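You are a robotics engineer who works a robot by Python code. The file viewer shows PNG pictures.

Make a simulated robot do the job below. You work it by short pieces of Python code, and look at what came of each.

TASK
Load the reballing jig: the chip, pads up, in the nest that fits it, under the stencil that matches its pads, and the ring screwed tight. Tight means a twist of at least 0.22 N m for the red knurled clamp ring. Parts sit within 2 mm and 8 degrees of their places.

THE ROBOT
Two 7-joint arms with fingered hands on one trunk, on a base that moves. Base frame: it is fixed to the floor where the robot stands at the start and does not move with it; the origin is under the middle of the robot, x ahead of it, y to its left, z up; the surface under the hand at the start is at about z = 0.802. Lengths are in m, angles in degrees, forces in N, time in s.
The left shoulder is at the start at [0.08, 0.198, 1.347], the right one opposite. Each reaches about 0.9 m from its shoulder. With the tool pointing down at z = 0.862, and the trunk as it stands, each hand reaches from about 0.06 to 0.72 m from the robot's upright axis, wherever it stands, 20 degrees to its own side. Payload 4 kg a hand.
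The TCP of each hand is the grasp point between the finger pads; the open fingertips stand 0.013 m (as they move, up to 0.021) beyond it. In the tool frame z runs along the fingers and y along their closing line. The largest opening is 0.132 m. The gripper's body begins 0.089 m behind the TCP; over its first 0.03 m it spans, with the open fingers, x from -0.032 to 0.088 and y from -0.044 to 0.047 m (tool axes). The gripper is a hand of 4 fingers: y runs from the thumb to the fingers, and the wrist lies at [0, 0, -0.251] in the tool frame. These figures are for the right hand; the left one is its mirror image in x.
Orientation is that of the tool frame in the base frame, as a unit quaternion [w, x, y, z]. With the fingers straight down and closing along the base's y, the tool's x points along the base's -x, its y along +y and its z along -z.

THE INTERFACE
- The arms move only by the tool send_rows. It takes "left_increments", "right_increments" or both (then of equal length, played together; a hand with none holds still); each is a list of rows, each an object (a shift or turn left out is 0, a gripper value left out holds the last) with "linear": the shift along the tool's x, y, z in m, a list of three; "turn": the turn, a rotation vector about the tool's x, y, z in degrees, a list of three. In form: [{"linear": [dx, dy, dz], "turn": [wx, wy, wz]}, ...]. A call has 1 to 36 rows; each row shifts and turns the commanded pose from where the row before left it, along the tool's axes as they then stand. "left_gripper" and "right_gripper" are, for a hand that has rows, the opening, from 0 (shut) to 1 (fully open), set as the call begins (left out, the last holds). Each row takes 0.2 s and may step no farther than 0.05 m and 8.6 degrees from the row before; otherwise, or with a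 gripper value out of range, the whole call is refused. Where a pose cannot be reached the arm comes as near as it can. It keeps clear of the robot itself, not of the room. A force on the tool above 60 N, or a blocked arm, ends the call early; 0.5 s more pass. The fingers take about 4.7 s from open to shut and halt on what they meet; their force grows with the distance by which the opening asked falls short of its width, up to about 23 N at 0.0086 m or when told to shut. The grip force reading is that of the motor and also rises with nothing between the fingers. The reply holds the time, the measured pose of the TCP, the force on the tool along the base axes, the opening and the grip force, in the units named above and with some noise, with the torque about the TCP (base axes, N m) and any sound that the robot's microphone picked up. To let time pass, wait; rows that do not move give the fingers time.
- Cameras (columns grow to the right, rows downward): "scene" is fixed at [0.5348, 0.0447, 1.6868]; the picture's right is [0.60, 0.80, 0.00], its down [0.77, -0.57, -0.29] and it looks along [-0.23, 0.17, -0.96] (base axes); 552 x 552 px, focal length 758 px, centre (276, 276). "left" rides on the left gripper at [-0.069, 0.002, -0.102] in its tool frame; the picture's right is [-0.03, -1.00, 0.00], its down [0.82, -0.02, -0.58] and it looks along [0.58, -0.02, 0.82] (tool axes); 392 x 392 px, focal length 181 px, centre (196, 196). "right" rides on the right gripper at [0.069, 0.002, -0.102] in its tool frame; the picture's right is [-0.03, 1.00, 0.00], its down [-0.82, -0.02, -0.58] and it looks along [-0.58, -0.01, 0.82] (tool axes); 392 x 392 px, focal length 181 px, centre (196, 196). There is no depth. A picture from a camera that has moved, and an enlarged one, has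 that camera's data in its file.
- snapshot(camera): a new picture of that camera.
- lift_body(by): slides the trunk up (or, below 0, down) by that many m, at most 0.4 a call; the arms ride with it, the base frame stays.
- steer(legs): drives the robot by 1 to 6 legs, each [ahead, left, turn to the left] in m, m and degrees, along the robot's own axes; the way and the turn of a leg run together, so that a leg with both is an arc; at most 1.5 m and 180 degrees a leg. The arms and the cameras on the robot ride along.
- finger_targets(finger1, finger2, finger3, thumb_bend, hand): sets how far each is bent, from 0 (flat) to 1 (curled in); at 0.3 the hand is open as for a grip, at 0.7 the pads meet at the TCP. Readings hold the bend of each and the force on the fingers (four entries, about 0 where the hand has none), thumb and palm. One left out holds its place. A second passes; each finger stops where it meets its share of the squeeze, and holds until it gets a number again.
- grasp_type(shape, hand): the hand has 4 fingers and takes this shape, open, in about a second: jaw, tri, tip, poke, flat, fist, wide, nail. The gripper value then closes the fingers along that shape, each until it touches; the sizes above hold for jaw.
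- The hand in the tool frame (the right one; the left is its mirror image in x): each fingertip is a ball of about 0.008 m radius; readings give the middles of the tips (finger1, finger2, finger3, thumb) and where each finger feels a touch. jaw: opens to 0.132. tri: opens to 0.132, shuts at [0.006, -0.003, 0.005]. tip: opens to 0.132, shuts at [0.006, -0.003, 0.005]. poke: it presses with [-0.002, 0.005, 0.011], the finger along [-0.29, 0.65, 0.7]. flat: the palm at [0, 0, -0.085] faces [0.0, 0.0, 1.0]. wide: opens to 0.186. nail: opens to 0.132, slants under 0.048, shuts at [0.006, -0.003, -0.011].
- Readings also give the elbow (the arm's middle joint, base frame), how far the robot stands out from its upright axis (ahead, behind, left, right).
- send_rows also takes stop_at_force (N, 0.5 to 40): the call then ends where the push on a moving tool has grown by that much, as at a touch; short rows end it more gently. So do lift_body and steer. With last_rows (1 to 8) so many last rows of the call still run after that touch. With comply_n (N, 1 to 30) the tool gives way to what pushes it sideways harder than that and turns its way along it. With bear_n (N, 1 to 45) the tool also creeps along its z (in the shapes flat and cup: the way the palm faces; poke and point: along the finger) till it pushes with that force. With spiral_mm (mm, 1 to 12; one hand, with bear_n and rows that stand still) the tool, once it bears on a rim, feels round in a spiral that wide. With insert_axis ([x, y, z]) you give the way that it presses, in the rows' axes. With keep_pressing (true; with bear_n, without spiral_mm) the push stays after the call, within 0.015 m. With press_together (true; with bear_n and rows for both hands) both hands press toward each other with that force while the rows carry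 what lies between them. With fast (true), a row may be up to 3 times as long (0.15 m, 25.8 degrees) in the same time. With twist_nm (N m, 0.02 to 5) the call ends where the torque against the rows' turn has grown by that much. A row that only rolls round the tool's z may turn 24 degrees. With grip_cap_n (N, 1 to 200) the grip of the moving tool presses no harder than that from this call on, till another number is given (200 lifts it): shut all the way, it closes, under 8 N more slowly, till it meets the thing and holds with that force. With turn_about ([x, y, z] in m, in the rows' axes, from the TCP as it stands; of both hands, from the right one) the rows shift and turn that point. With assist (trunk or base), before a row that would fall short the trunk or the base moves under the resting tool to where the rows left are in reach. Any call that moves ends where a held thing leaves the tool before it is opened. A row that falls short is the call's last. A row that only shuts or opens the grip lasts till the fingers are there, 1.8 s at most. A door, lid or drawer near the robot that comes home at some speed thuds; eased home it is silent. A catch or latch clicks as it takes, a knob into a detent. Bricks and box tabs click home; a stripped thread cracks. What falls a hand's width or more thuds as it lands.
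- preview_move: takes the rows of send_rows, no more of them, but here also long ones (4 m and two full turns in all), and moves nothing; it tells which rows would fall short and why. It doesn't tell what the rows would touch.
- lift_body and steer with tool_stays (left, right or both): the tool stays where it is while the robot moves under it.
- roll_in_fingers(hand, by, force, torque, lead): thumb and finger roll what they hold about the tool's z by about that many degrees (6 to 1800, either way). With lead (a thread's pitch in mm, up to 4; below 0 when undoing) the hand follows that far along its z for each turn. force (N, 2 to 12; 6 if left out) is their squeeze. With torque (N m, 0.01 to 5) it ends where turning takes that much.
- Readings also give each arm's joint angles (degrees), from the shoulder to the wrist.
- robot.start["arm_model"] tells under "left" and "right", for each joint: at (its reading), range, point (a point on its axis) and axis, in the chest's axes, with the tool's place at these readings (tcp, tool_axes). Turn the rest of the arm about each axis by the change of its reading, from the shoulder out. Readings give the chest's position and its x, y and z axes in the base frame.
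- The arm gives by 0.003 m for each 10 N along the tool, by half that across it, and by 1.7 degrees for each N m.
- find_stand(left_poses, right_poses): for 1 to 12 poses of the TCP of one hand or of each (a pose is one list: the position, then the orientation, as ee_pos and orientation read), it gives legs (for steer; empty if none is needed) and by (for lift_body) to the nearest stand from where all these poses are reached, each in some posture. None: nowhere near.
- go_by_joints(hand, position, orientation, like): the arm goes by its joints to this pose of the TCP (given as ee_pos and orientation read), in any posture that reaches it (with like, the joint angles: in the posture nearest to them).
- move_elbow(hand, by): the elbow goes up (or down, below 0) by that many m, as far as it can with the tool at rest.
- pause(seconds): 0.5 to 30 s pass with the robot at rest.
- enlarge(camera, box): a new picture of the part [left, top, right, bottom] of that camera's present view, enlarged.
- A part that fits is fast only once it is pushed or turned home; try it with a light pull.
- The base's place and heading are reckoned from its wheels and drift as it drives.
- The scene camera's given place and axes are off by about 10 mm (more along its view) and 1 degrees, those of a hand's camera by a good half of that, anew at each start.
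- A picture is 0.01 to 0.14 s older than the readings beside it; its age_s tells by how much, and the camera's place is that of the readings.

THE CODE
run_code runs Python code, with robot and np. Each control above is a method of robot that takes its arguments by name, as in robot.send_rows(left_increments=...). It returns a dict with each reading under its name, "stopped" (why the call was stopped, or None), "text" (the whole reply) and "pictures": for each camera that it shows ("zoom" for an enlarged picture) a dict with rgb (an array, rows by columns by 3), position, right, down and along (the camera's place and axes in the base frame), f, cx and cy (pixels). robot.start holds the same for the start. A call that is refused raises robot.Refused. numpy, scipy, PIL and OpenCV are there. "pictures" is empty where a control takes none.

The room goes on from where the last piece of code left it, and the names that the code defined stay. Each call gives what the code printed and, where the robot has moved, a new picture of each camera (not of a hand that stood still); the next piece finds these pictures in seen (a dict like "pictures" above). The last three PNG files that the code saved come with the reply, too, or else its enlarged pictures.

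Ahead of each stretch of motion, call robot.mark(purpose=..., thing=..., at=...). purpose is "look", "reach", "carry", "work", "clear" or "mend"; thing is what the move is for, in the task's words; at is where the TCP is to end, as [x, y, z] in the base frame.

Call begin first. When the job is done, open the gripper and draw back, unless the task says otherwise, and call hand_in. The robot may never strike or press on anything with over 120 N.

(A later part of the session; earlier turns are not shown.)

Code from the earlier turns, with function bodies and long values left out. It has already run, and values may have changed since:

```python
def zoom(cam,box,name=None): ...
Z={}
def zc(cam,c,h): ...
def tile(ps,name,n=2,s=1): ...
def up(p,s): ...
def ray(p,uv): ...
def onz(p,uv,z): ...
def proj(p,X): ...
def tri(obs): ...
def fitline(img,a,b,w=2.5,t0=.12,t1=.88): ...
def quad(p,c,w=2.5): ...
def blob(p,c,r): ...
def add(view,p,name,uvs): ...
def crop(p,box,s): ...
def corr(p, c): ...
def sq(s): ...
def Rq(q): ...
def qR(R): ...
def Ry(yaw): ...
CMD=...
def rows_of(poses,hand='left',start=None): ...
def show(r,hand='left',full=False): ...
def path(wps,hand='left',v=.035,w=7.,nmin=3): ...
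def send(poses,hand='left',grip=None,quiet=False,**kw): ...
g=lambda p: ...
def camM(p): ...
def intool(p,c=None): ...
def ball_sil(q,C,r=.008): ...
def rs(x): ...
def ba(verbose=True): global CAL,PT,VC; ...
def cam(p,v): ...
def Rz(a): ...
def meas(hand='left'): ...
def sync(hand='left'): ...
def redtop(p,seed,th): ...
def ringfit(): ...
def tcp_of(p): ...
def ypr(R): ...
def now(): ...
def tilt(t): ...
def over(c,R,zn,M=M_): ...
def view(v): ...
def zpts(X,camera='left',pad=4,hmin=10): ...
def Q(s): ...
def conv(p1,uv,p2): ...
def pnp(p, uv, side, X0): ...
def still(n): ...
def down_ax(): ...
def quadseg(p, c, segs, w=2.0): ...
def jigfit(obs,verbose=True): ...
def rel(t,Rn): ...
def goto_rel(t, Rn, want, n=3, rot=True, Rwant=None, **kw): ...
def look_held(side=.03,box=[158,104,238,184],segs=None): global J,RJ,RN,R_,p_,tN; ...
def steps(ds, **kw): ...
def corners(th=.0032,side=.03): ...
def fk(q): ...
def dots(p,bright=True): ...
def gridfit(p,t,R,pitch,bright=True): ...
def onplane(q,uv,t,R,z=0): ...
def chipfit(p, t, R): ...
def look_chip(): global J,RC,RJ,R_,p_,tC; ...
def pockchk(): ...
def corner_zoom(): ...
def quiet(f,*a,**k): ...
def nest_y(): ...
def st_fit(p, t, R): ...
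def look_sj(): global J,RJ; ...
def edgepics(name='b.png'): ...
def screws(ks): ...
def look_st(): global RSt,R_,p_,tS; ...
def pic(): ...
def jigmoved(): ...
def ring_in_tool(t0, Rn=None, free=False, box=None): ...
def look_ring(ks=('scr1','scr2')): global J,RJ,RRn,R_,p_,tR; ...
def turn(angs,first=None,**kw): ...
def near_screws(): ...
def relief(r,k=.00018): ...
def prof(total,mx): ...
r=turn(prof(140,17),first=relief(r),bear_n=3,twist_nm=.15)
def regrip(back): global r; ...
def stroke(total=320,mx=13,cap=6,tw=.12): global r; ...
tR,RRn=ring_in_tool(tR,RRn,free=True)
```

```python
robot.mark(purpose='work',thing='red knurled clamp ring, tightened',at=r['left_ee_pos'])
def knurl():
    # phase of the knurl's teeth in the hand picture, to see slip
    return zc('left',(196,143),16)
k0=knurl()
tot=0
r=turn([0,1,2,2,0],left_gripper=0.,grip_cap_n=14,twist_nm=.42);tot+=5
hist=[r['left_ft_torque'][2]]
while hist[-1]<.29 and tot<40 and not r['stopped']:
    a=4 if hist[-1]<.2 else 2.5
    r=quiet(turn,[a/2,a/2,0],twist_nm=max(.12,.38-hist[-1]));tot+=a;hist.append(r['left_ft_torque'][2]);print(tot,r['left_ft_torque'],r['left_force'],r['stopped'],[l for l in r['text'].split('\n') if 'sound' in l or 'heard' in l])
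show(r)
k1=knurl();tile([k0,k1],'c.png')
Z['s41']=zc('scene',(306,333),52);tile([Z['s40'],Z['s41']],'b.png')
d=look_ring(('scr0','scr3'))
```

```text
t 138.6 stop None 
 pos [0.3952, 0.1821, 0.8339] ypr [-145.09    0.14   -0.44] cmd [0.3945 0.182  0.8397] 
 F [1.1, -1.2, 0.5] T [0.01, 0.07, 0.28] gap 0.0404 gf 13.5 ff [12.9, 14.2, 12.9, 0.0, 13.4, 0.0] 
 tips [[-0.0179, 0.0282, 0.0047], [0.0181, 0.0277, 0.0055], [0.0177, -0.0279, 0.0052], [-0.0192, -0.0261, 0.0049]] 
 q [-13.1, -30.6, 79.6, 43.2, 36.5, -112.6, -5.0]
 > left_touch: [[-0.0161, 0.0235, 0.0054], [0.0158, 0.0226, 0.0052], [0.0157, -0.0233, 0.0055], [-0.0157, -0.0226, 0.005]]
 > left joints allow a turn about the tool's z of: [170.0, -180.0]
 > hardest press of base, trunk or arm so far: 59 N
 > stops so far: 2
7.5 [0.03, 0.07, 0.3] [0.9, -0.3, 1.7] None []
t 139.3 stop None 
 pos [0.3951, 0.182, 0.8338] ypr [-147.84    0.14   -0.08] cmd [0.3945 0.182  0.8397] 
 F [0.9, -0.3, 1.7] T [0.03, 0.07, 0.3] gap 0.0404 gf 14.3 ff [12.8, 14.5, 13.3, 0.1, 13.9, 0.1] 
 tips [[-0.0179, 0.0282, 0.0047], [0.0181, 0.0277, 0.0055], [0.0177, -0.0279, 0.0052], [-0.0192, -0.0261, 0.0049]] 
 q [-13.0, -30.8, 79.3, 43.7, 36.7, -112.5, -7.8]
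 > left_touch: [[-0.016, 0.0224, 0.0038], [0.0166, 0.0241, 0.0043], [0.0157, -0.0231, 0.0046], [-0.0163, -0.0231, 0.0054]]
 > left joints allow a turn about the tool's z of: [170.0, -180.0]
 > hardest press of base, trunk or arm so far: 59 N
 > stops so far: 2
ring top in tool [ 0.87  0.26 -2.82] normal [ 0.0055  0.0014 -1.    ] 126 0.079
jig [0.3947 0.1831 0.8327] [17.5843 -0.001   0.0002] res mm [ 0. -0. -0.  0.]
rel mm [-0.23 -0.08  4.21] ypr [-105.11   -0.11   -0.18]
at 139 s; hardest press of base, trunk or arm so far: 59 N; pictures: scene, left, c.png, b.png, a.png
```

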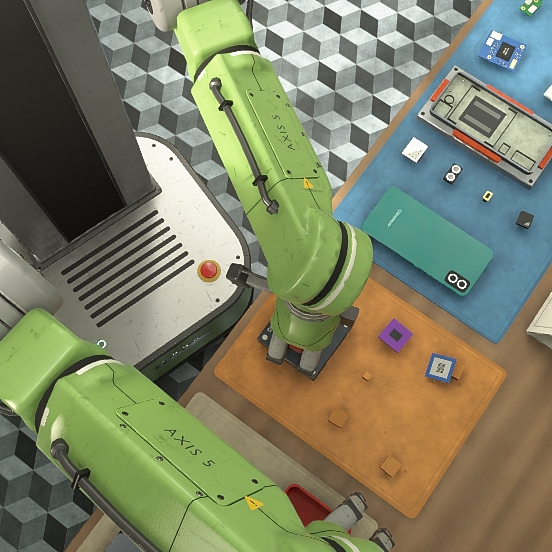

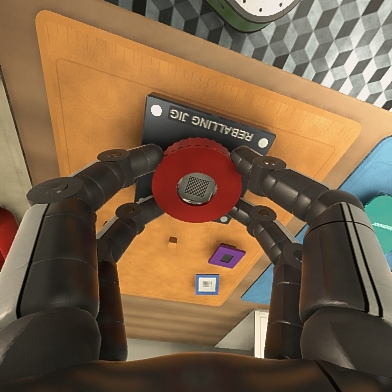

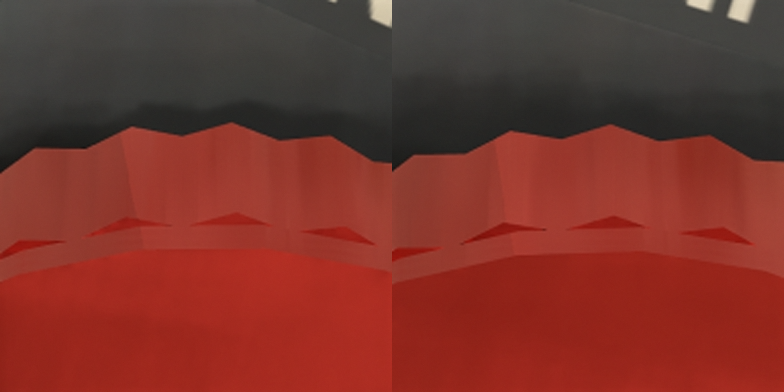

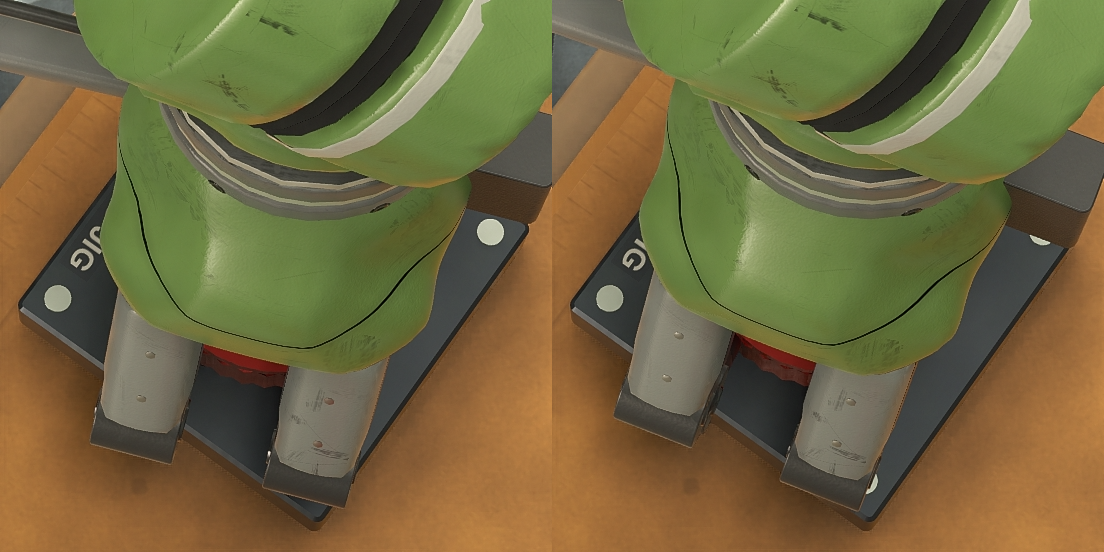

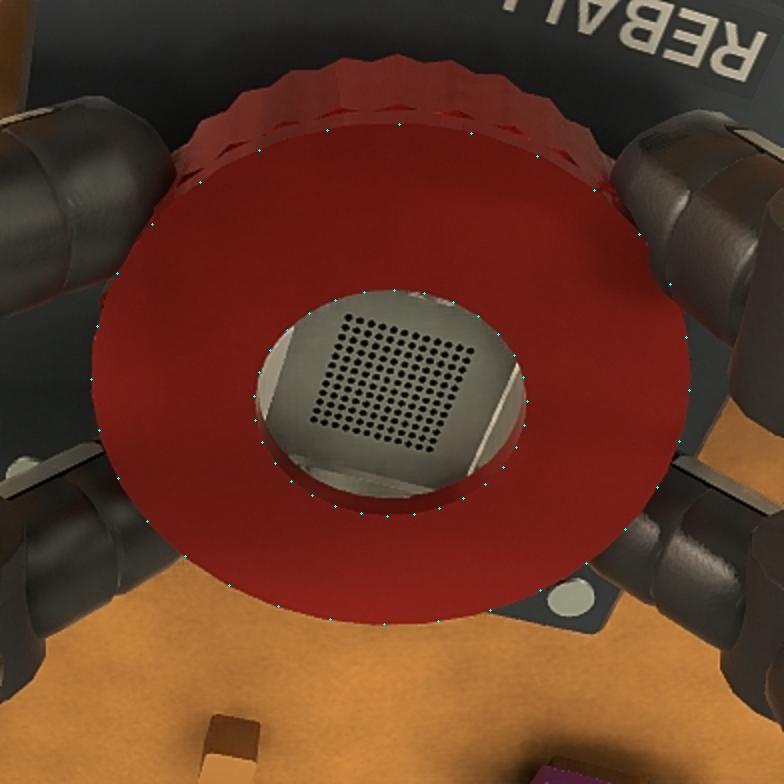

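```python
r=turn([1,1.5,1,0],twist_nm=.12)
print(r['text'])
k2=knurl();tile([k1,k2],'c.png')
```

```text
t 140.3 stop None 
 pos [0.395, 0.1822, 0.8339] ypr [-151.18    0.11   -0.44] cmd [0.3945 0.182  0.8397] 
 F [1.7, -0.3, 0.3] T [-0.01, 0.04, 0.35] gap 0.0407 gf 14.0 ff [12.6, 15.4, 12.8, 0.1, 13.7, 0.1] 
 tips [[-0.0175, 0.0285, 0.0055], [0.0181, 0.0277, 0.0055], [0.0177, -0.0279, 0.0052], [-0.0192, -0.0261, 0.0049]] 
 q [-13.2, -30.6, 79.1, 43.9, 36.7, -113.0, -10.8]
 > left_touch: [[-0.016, 0.0235, 0.0046], [0.0163, 0.0232, 0.005], [0.0164, -0.0237, 0.005], [-0.0165, -0.0232, 0.0047]]
 > left joints allow a turn about the tool's z of: [170.0, -190.0]
 > hardest press of base, trunk or arm so far: 59 N
 > stops so far: 2
time_s: 140.3
left_ee_pos: [0.395, 0.1822, 0.8339]
left_orientation: [-0.004, 0.969, 0.249, 0.0]
left_force: [1.7, -0.3, 0.3]
left_ft_torque: [-0.01, 0.04, 0.35]
left_finger_gap: 0.0407
left_grasp_force: 14.0
left_shape: jaw
left_bend: [0.58, 0.58, 0.58, 0.58]
left_finger forces: [12.6, 15.4, 12.8, 0.1, 13.7, 0.1]
left_fingertips: [[-0.0175, 0.0285, 0.0055], [0.0181, 0.0277, 0.0055], [0.0177, -0.0279, 0.0052], [-0.0192, -0.0261, 0.0049]]
left_touch: [[-0.016, 0.0235, 0.0046], [0.0163, 0.0232, 0.005], [0.0164, -0.0237, 0.005], [-0.0165, -0.0232, 0.0047]]
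left_joint angles: [-13.2, -30.6, 79.1, 43.9, 36.7, -113.0, -10.8]
left_elbow: [0.0926, 0.2517, 1.1113]
right_ee_pos: [0.5915, 0.0183, 1.0141]
right_orientation: [-0.001, 0.001, 1.0, -0.002]
right_force: [-0.5, 0.3, 0.6]
right_ft_torque: [-0.01, -0.03, 0.03]
right_finger_gap: 0.132
right_grasp_force: 0.1
right_shape: jaw
right_bend: [0.3, 0.3, 0.3, 0.3]
right_finger forces: [0.0, 0.0, 0.0, 0.0, 0.0, 0.0]
right_fingertips: [[0.0175, 0.0738, 0.0053], [-0.0181, 0.0736, 0.0047], [-0.0182, -0.074, 0.005], [0.018, -0.0739, 0.0039]]
right_joint angles: [-15.0, 39.4, 35.9, 33.9, 125.6, 140.5, 50.7]
right_elbow: [0.2976, -0.0561, 1.1995]
left joints allow a turn about the tool's z of: [170.0, -190.0]
trunk travel left (down, up): [-0.748, 0.092]
robot x, y, heading: [-0.0498, 0.0678, -0.4]
stands out: [0.702, 0.275, 0.282, 0.281]
chest position: [-0.045, 0.0688, 1.3386]
chest axes: [[1.0, -0.0029, -0.003], [0.0029, 1.0, -0.0002], [0.003, 0.0002, 1.0]]
hardest press of base, trunk or arm so far: 59 N
stops so far: 2
at 140 s; hardest press of base, trunk or arm so far: 59 N; pictures: scene, left, c.png
```

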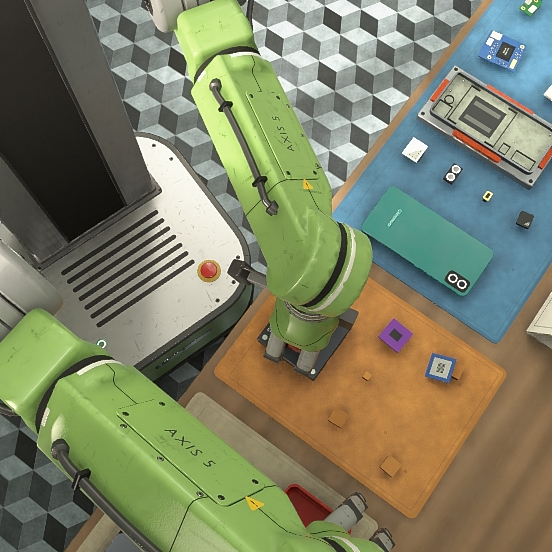

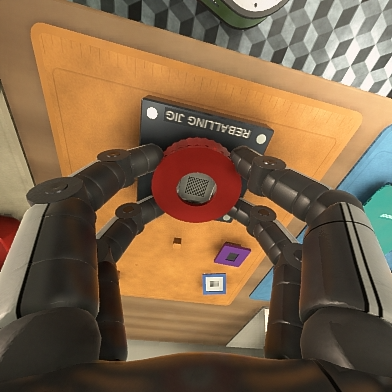

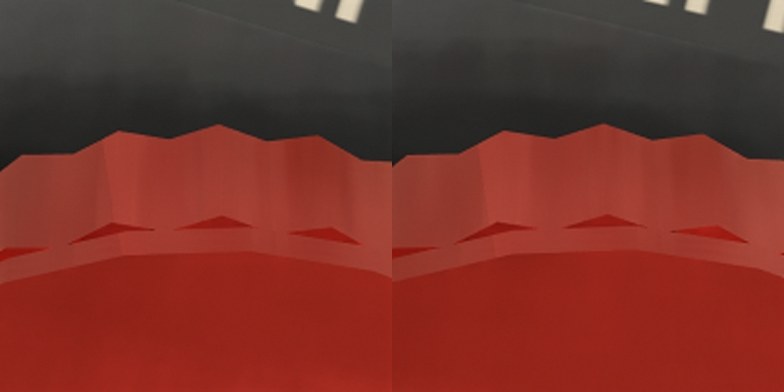

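```python
E=np.array([.47,.29,.97])
robot.mark(purpose='clear',thing='red knurled clamp ring',at=[float(v) for v in E])
r=turn([0],left_gripper=.06/.132)
p_,R_=now();CMD['left']=[p_.copy(),R_]
ps=path([(p_+[0,0,.04],R_),(p_*.5+E*.5+[.015,-.01,.02],R_),(E,R_)],v=.022)
pv=robot.preview_move(left_increments=rows_of(ps));print(pv['text'])
if pv['text'].startswith('every'): r=send(ps,grip=1)
Z['s50']=zc('scene',(306,327),30);Z['s51']=zoom('scene',[240,240,500,500])
tile([Z['s50'],Z['s51']],'a.png')
print(jigmoved())
```

```text
t 141.5 stop None 
 pos [0.3942, 0.1823, 0.8333] ypr [-151.76    0.11   -0.44] cmd [0.3945 0.182  0.8397] 
 F [0.0, -0.6, 0.3] T [0.0, 0.01, -0.01] gap 0.0598 gf 0.1 ff [0.0, 0.0, 0.1, 0.0, 0.0, 0.1] 
 tips [[-0.0182, 0.0377, 0.0052], [0.0177, 0.0389, 0.0045], [0.0182, -0.038, 0.0046], [-0.0183, -0.0369, 0.0052]] 
 q [-13.2, -30.7, 79.1, 44.1, 36.7, -113.1, -11.4]
 > left_mean force: [0.95, -0.34, -0.34]
 > right_mean force: [-0.12, -0.25, 0.17]
 > left joints allow a turn about the tool's z of: [170.0, -190.0]
 > hardest press of base, trunk or arm so far: 59 N
 > stops so far: 2
every row is in reach
left fingertips at the last pose, as now bent (base frame): [[0.473, 0.248, 0.964], [0.505, 0.265, 0.964], [0.469, 0.332, 0.964], [0.438, 0.314, 0.964]]
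t 144.0 stop None 
 pos [0.4705, 0.2895, 0.9695] ypr [-151.87    0.08   -0.33] cmd [0.47 0.29 0.97] 
 F [-1.0, 0.1, -0.4] T [-0.01, 0.0, 0.02] gap 0.131 gf 0.0 ff [0.0, 0.0, 0.1, 0.1, 0.0, 0.0] 
 tips [[-0.0178, 0.0745, 0.0053], [0.0181, 0.0739, 0.0047], [0.0179, -0.0737, 0.0064], [-0.018, -0.0739, 0.0041]] 
 q [3.2, -13.1, 87.2, 32.8, 50.7, -135.9, -13.9]
 > left joints allow a turn about the tool's z of: [180.0, -190.0]
 > hardest press of base, trunk or arm so far: 59 N
 > stops so far: 2
[[-0.0237 -0.0058]
 [-0.0354 -0.0708]
 [ 0.      0.    ]
 [ 0.      0.    ]]
at 144 s; hardest press of base, trunk or arm so far: 59 N; pictures: scene, left, a.png
```

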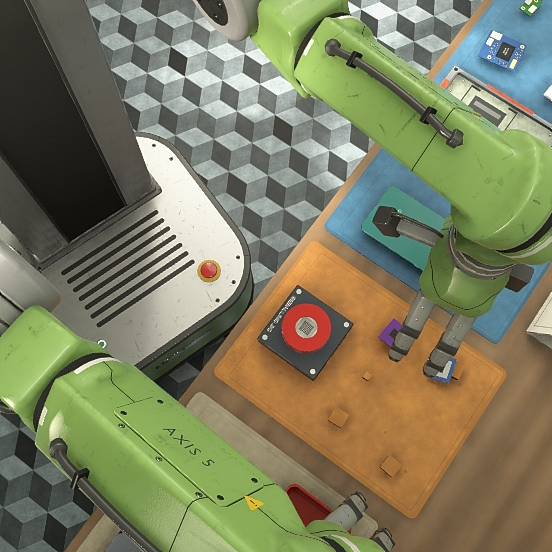

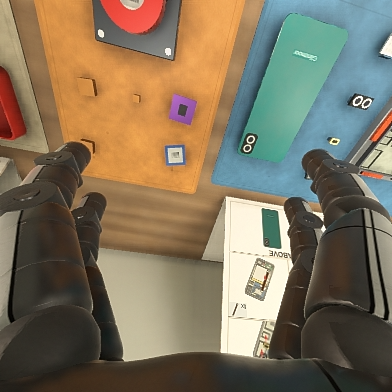

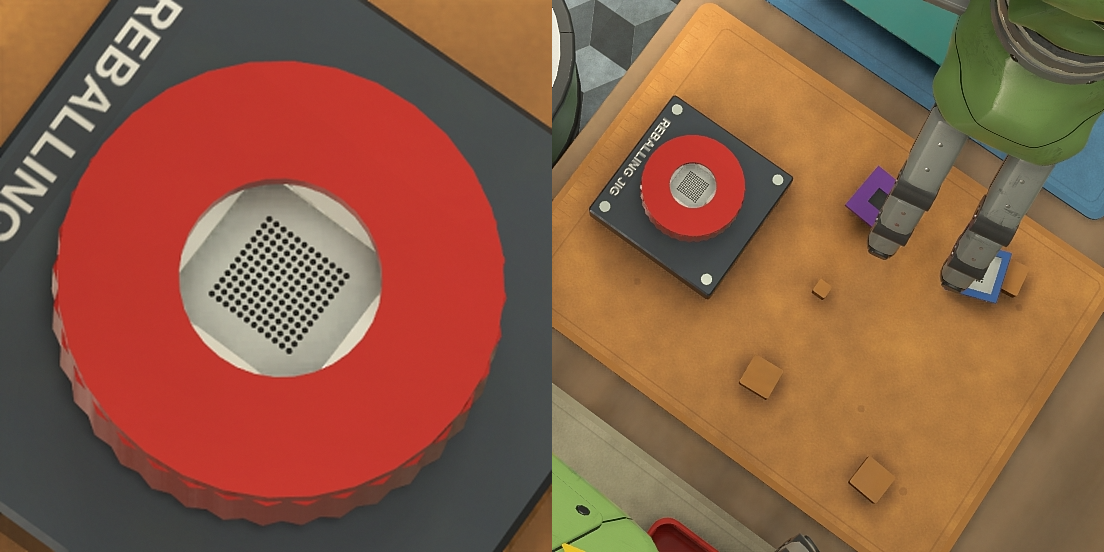

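Request:
hand_in()

```text
Handed in.
```

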